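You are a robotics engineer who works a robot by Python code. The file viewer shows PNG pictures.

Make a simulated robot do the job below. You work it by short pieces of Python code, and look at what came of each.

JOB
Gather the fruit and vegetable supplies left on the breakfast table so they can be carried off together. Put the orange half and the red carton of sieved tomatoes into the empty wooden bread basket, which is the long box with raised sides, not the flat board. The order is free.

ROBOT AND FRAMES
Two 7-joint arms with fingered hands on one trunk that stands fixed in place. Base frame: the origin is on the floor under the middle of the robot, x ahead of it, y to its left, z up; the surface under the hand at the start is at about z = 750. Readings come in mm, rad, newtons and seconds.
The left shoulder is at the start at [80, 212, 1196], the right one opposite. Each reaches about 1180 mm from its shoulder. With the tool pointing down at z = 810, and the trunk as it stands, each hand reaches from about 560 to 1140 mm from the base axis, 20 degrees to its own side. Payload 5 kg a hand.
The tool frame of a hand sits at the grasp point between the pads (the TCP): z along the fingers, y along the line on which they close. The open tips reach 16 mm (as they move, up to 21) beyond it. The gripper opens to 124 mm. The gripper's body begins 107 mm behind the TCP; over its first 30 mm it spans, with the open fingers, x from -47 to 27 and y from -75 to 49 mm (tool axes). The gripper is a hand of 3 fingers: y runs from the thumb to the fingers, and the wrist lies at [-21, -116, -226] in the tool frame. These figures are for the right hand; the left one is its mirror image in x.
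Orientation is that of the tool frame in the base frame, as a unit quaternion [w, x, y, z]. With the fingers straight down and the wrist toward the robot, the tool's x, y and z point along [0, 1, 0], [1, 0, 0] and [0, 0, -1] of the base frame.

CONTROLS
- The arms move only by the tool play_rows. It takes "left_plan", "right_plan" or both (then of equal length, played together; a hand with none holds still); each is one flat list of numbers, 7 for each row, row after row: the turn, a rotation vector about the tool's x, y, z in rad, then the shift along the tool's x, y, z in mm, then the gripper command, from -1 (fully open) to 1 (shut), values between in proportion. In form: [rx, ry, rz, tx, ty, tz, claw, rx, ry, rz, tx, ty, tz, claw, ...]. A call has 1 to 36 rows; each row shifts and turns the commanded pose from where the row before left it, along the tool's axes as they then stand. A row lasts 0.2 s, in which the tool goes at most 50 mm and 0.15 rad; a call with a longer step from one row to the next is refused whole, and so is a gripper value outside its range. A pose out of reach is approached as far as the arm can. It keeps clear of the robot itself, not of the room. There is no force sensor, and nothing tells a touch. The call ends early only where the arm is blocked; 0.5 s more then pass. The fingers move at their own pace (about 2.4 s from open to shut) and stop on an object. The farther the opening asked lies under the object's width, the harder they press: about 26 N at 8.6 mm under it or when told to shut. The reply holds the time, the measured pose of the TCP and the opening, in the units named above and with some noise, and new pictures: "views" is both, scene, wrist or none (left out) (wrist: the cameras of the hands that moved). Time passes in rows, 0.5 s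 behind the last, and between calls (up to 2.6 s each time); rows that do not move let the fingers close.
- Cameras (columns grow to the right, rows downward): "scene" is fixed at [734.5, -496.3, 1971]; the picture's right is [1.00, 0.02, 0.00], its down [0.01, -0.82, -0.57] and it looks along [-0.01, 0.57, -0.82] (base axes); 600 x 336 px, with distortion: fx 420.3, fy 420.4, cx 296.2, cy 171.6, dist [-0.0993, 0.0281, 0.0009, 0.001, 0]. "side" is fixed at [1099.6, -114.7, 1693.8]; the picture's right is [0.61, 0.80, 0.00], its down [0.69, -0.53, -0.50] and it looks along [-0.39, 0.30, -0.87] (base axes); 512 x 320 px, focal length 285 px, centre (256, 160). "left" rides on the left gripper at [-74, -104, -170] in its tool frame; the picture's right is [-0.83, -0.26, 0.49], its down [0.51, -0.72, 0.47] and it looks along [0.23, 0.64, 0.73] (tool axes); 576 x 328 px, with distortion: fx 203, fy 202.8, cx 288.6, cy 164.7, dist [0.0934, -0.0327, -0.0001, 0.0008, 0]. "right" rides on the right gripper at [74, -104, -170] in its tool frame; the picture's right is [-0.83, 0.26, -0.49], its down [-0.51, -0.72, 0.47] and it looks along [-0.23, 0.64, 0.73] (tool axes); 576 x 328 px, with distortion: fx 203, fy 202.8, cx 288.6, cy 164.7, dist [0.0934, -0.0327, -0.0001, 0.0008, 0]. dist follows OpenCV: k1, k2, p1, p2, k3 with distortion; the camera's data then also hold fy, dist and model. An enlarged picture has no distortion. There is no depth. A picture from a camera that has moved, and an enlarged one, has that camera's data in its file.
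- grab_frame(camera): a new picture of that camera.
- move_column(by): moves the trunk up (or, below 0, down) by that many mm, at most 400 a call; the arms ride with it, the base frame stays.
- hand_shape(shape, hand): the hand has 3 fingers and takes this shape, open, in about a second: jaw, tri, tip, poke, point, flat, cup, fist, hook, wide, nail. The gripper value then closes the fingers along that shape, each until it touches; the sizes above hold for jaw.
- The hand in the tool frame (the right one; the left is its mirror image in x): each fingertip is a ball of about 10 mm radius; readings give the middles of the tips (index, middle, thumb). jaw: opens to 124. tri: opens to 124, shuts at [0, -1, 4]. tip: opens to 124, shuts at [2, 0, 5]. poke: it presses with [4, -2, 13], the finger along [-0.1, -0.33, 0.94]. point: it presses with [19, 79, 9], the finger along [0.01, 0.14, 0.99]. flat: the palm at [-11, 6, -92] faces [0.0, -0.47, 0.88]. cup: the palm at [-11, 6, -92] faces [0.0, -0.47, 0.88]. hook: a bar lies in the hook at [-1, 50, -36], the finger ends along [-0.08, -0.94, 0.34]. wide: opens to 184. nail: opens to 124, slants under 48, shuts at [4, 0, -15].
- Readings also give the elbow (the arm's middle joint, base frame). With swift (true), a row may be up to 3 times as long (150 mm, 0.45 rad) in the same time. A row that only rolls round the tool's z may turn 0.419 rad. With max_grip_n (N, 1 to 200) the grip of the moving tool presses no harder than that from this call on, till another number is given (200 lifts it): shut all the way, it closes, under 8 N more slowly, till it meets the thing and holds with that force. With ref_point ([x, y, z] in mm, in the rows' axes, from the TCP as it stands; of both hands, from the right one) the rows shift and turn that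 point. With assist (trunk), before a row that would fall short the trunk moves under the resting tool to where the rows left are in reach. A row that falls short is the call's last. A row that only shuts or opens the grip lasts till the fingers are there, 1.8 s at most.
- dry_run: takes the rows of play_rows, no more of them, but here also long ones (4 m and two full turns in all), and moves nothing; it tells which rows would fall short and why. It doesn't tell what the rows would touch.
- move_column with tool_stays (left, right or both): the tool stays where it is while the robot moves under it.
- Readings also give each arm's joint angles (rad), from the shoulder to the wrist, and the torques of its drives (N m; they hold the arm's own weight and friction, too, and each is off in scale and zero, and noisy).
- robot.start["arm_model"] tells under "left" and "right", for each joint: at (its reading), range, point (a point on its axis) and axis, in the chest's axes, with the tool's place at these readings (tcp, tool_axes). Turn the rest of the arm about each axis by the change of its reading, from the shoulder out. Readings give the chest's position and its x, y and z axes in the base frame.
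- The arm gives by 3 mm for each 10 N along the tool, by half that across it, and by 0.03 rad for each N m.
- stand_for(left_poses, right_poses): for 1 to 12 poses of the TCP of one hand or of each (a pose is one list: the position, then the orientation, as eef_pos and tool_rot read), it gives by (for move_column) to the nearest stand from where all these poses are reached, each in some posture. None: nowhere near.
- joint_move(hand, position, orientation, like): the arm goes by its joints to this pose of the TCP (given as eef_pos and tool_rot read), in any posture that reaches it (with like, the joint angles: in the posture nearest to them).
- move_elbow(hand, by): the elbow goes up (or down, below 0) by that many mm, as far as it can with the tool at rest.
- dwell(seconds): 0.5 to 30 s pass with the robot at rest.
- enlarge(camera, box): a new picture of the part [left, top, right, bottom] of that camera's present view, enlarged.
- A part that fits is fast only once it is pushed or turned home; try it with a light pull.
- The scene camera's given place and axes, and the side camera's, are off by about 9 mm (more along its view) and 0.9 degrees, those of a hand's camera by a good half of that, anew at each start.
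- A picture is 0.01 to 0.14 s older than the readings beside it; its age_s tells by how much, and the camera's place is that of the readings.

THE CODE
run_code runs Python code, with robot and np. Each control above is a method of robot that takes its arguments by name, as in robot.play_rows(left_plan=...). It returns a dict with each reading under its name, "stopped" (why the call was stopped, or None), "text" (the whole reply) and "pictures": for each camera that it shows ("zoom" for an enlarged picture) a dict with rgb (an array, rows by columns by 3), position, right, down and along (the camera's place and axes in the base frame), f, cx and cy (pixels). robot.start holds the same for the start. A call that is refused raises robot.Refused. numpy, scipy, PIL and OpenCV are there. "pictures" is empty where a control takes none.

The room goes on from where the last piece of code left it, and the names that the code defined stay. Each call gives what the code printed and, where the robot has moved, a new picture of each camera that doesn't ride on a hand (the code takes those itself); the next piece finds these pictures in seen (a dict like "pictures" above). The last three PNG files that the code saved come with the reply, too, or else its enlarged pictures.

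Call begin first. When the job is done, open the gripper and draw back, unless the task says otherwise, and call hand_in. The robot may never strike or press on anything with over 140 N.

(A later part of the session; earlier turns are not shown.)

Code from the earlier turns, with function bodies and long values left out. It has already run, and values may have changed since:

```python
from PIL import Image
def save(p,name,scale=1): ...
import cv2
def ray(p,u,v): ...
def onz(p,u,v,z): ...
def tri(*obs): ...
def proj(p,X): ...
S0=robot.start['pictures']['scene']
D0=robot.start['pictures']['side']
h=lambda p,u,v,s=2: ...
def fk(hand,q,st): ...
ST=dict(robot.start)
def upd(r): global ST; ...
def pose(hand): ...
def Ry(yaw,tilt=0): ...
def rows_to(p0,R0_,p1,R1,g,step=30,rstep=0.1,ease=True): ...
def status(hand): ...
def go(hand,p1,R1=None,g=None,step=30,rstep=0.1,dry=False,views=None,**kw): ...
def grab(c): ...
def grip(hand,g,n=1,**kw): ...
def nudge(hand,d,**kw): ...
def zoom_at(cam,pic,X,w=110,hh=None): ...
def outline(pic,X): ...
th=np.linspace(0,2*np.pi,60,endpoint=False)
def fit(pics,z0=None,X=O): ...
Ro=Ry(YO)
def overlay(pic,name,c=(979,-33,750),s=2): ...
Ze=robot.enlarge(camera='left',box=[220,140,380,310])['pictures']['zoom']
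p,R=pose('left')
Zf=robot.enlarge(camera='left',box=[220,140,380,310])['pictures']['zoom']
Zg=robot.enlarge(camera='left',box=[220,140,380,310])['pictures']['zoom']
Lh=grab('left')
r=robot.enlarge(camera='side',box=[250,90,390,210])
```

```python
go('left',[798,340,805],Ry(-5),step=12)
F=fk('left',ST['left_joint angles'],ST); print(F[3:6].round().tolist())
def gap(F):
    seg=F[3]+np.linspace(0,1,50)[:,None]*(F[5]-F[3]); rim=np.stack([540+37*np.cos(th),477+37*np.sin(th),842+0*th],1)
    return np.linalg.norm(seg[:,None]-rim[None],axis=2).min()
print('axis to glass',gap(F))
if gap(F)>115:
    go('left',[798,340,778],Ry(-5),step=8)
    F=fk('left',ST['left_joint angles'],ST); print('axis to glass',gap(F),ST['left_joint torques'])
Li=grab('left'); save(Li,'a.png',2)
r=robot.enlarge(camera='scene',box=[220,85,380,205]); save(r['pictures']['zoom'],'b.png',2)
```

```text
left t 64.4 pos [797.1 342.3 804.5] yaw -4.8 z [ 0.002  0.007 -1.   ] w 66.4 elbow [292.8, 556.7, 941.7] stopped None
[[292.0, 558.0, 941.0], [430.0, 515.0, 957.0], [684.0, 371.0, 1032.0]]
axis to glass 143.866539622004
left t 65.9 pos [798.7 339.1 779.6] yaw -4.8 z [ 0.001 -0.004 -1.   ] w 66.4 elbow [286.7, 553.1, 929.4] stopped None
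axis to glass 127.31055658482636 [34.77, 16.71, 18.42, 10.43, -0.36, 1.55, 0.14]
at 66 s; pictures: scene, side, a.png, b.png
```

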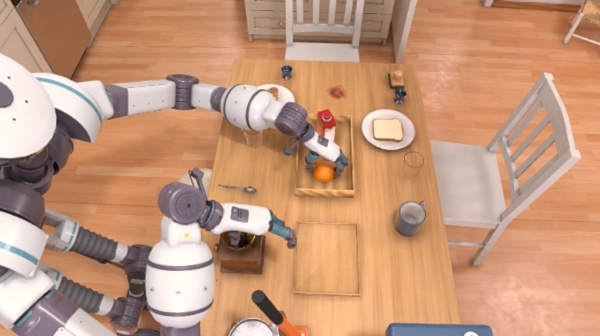

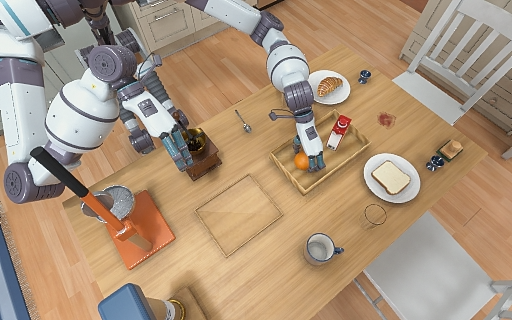

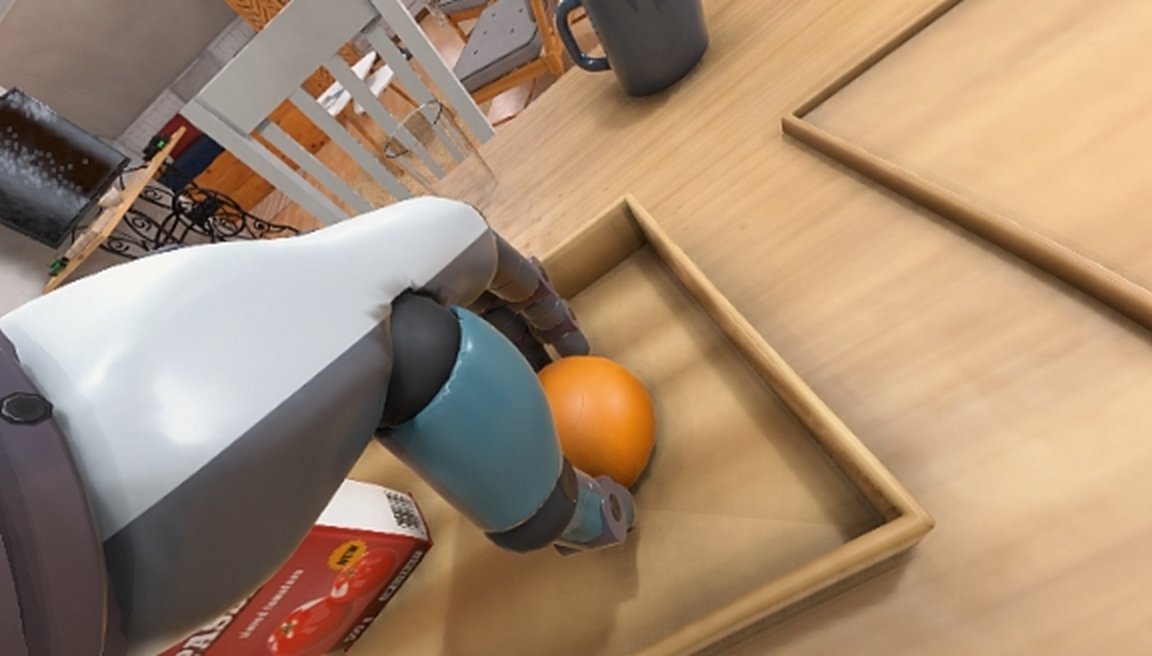

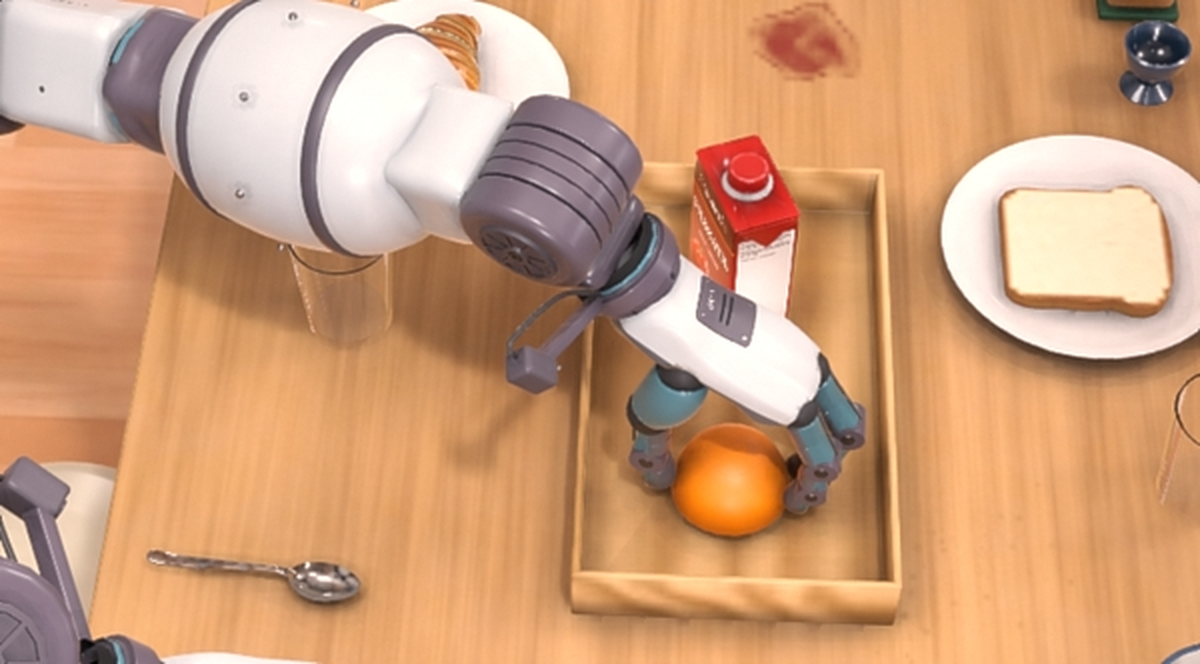

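```python
for i in range(5):
    nudge('left',[0,0,-2])
    if ST['left_joint torques'][0]<32.8 or ST['left_eef_pos'][2]<770.8: break
r=robot.enlarge(camera='scene',box=[290,140,370,200]); save(r['pictures']['zoom'],'b.png',2)
```

```text
[797.8 339.4 778.1] [ 0.001 -0.004 -1.   ] 66.4 [35.75, 15.69, 18.38, 11.64, -0.41, 1.35, 0.08] None
[798.4 339.4 775.4] [ 0.001 -0.004 -1.   ] 66.4 [35.48, 15.46, 16.89, 10.04, -0.27, 1.46, 0.11] None
[796.4 338.3 771.6] [ 0.001 -0.004 -1.   ] 66.4 [36.28, 16.18, 17.81, 11.42, -0.15, 1.39, 0.34] None
[798.1 338.6 772. ] [ 0.001 -0.004 -1.   ] 66.4 [34.92, 16.18, 17.04, 11.19, -0.24, 1.2, 0.05] None
[797.5 337.5 772.1] [ 0.001 -0.004 -1.   ] 66.4 [33.21, 16.36, 17.44, 9.62, -0.34, 1.15, 0.05] None
at 68 s; pictures: scene, side, b.png
```

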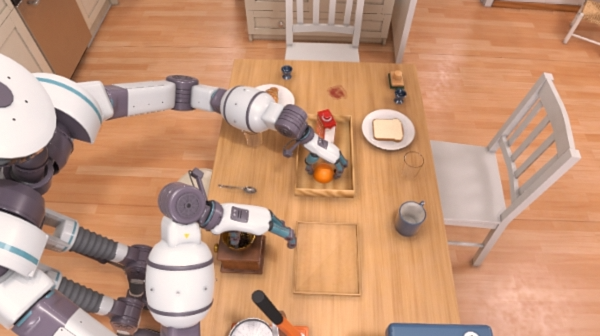

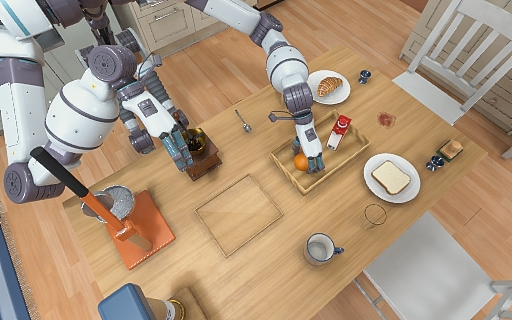

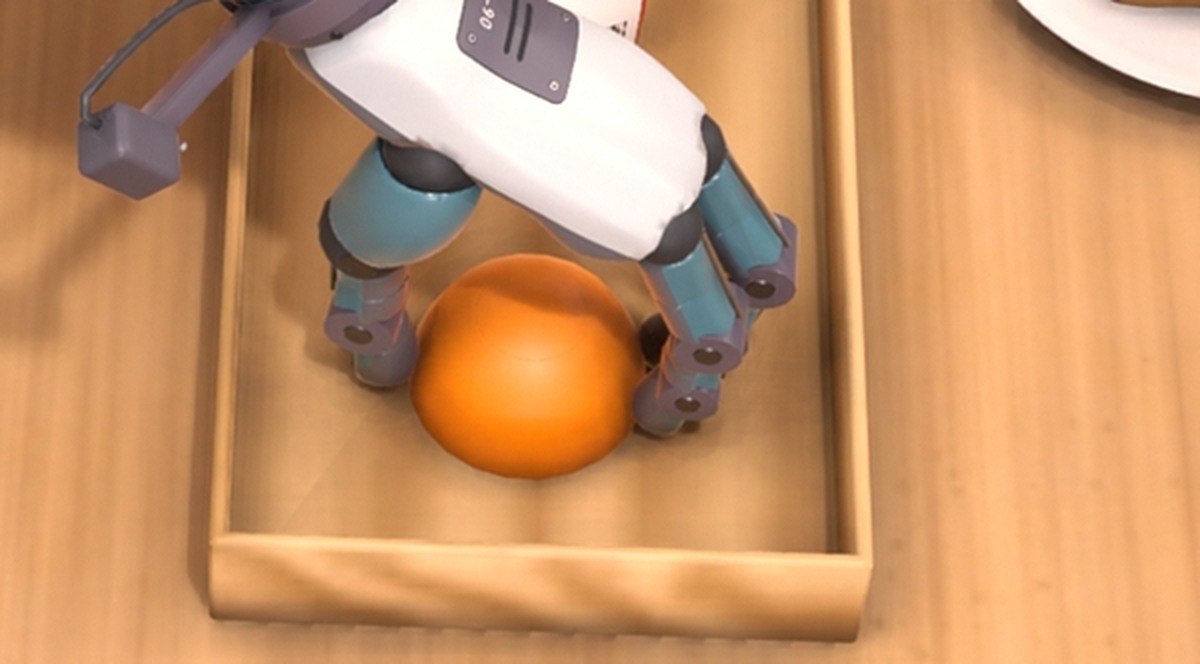

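```python
nudge('left',[0,0,1.5])
grip('left',-0.42)
p,R=pose('left')
go('left',[p[0],p[1],830],R,step=10)
go('left',[p[0],p[1],1000],R,step=25)
Lj=grab('left'); save(Lj,'a.png',2)
```

```text
[797.3 337.5 772.1] [-0.001 -0.001 -1.   ] 66.4 [33.67, 16.25, 16.19, 10.14, -0.09, 1.45, 0.02] None
left t 70.3 pos [797.3 337.5 771.9] yaw -4.8 z [ 0.001 -0.004 -1.   ] w 90.2 elbow [287.0, 551.5, 927.5] stopped None
[[-8.1, 53.0, 5.5], [16.1, 53.9, 4.9], [-0.3, -54.9, 3.9]]
left t 72.1 pos [797.5 338.2 828.2] yaw -4.8 z [ 0.001 -0.004 -1.   ] w 90.2 elbow [297.0, 562.2, 948.4] stopped None
left t 74.2 pos [ 799.3  338.6 1000.1] yaw -4.8 z [ 0.001 -0.004 -1.   ] w 90.2 elbow [349.6, 565.2, 1010.3] stopped None
at 74 s; pictures: scene, side, a.png
```

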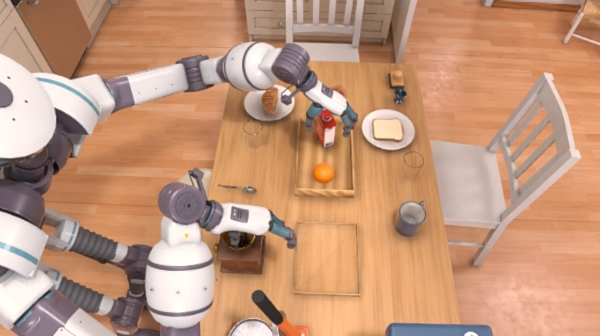

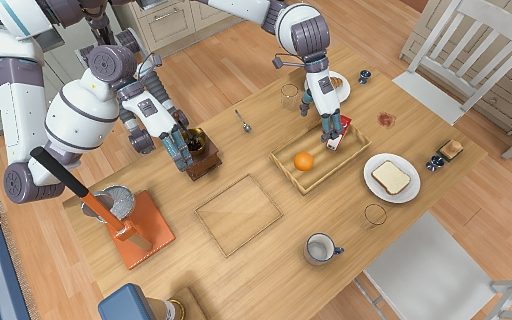

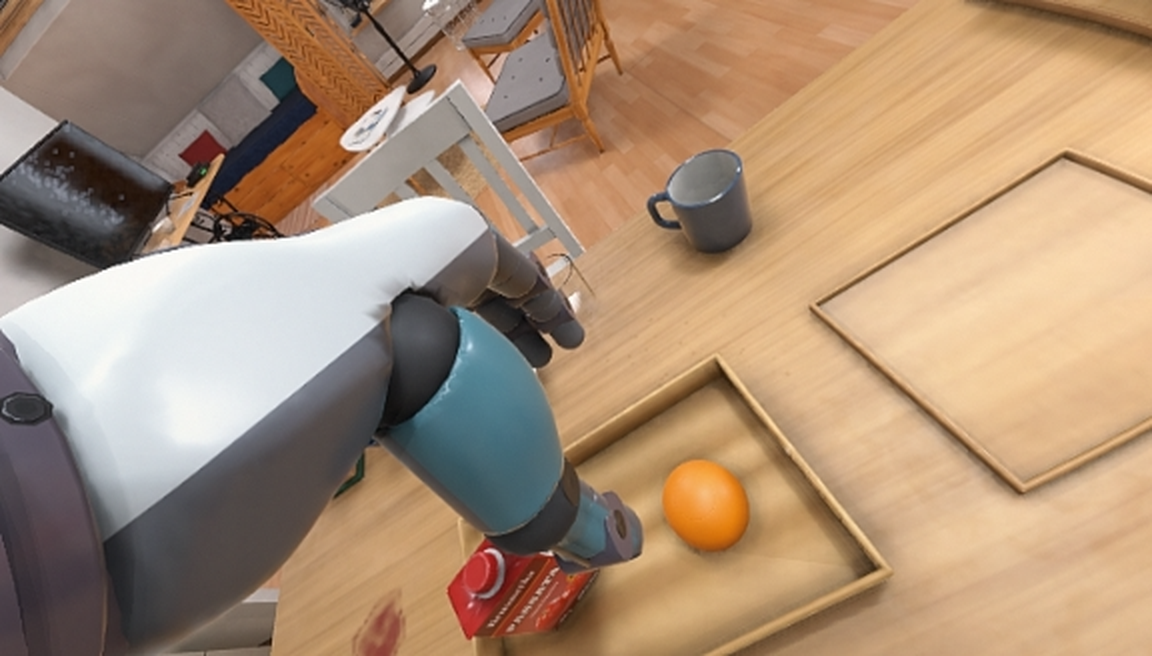

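```python
go('left',[560,620,1025],Ry(0),g=-1,step=30)
upd(robot.dwell(seconds=2)); status('left'); status('right')
S1=grab('scene');D1=grab('side')
top=np.hstack([S0['rgb'],S1['rgb']]); 
bot=np.hstack([np.pad(D0['rgb'],((0,0),(0,88),(0,0))),np.pad(D1['rgb'],((0,0),(0,88),(0,0)))])
Image.fromarray(np.vstack([top,bot])).save('a.png')
d=np.hstack([cv2.absdiff(S0['rgb'],S1['rgb'])[:320],cv2.absdiff(D0['rgb'],D1['rgb'])]); Image.fromarray(np.clip(d.astype(int)*3,0,255).astype(np.uint8)).save('b.png')
r=robot.enlarge(camera='side',box=[250,90,390,210]); save(r['pictures']['zoom'],'c.png',2)
```

```text
left t 77.8 pos [ 558.9  618.9 1026.8] yaw 0.0 z [-0.004  0.001 -1.   ] w 117.7 elbow [15.5, 654.2, 1365.2] stopped None
left t 80.0 pos [ 559.2  618.7 1026.7] yaw -0.0 z [-0.008 -0.003 -1.   ] w 117.7 elbow [16.5, 655.4, 1365.3] stopped None
right t 80.0 pos [ 634.   -47.9 1025.9] yaw -0.1 z [ 0.175 -0.003 -0.985] w 123.8 elbow [444.0, -417.1, 960.4] stopped None
at 82 s; pictures: scene, side, a.png, b.png, c.png
```

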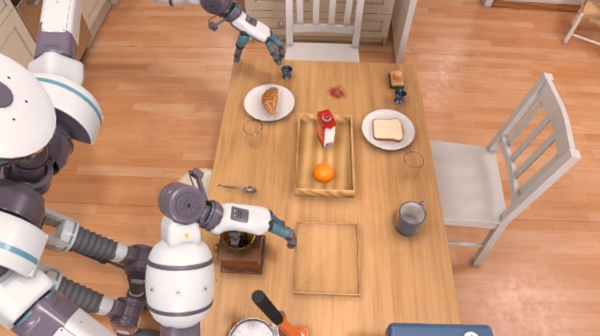

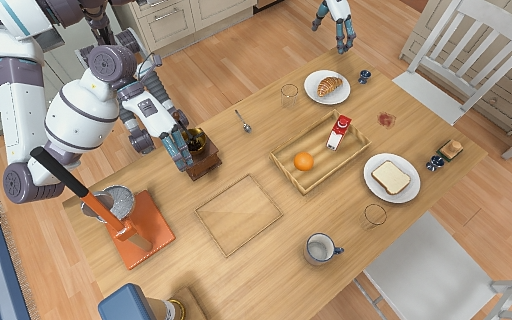

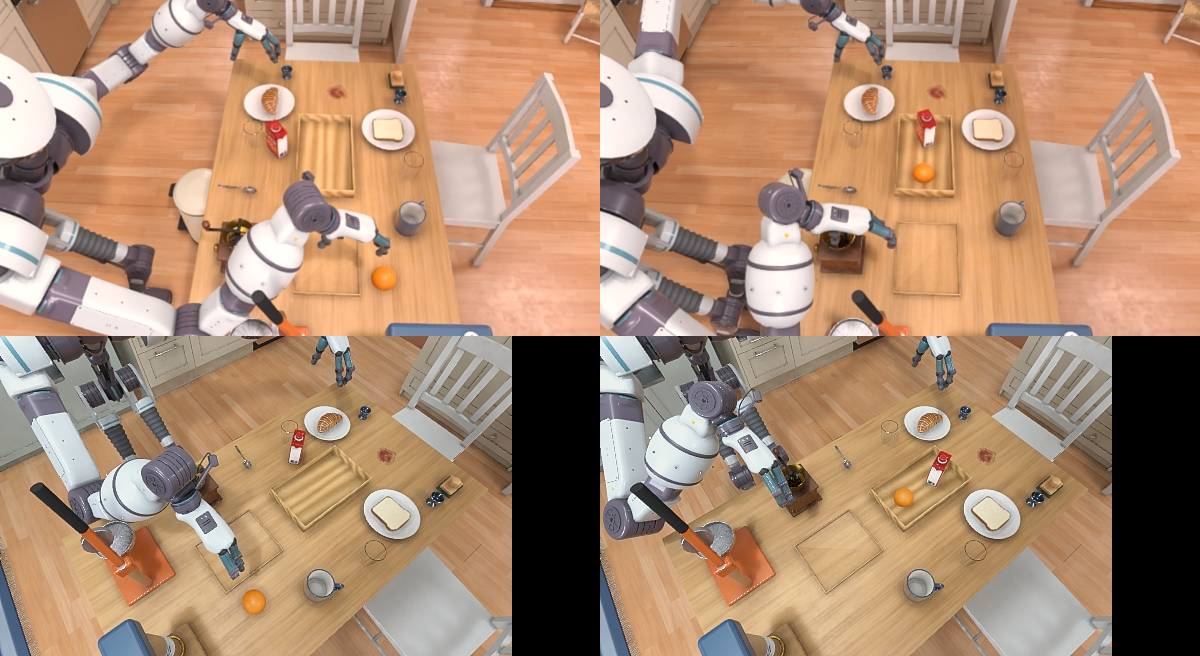

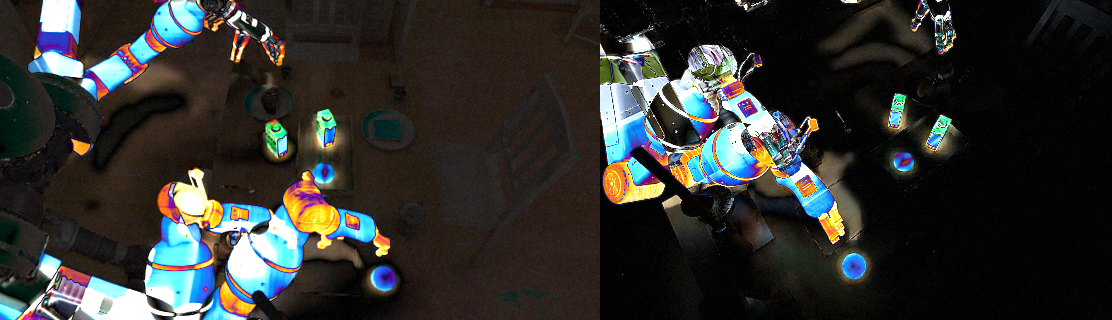

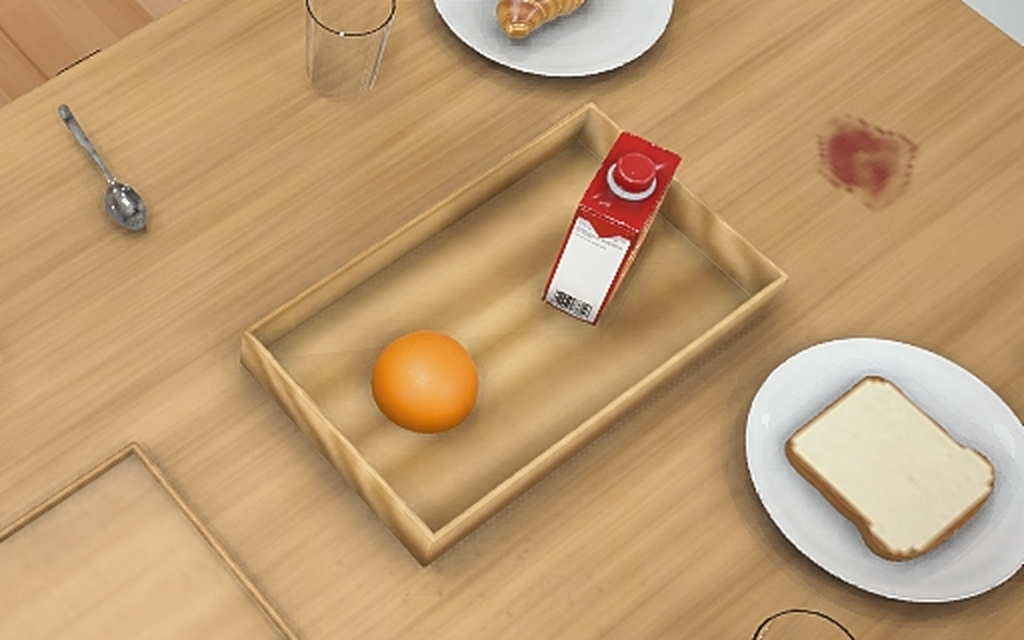

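Request:
hand_in()

```text
Handed in.
```

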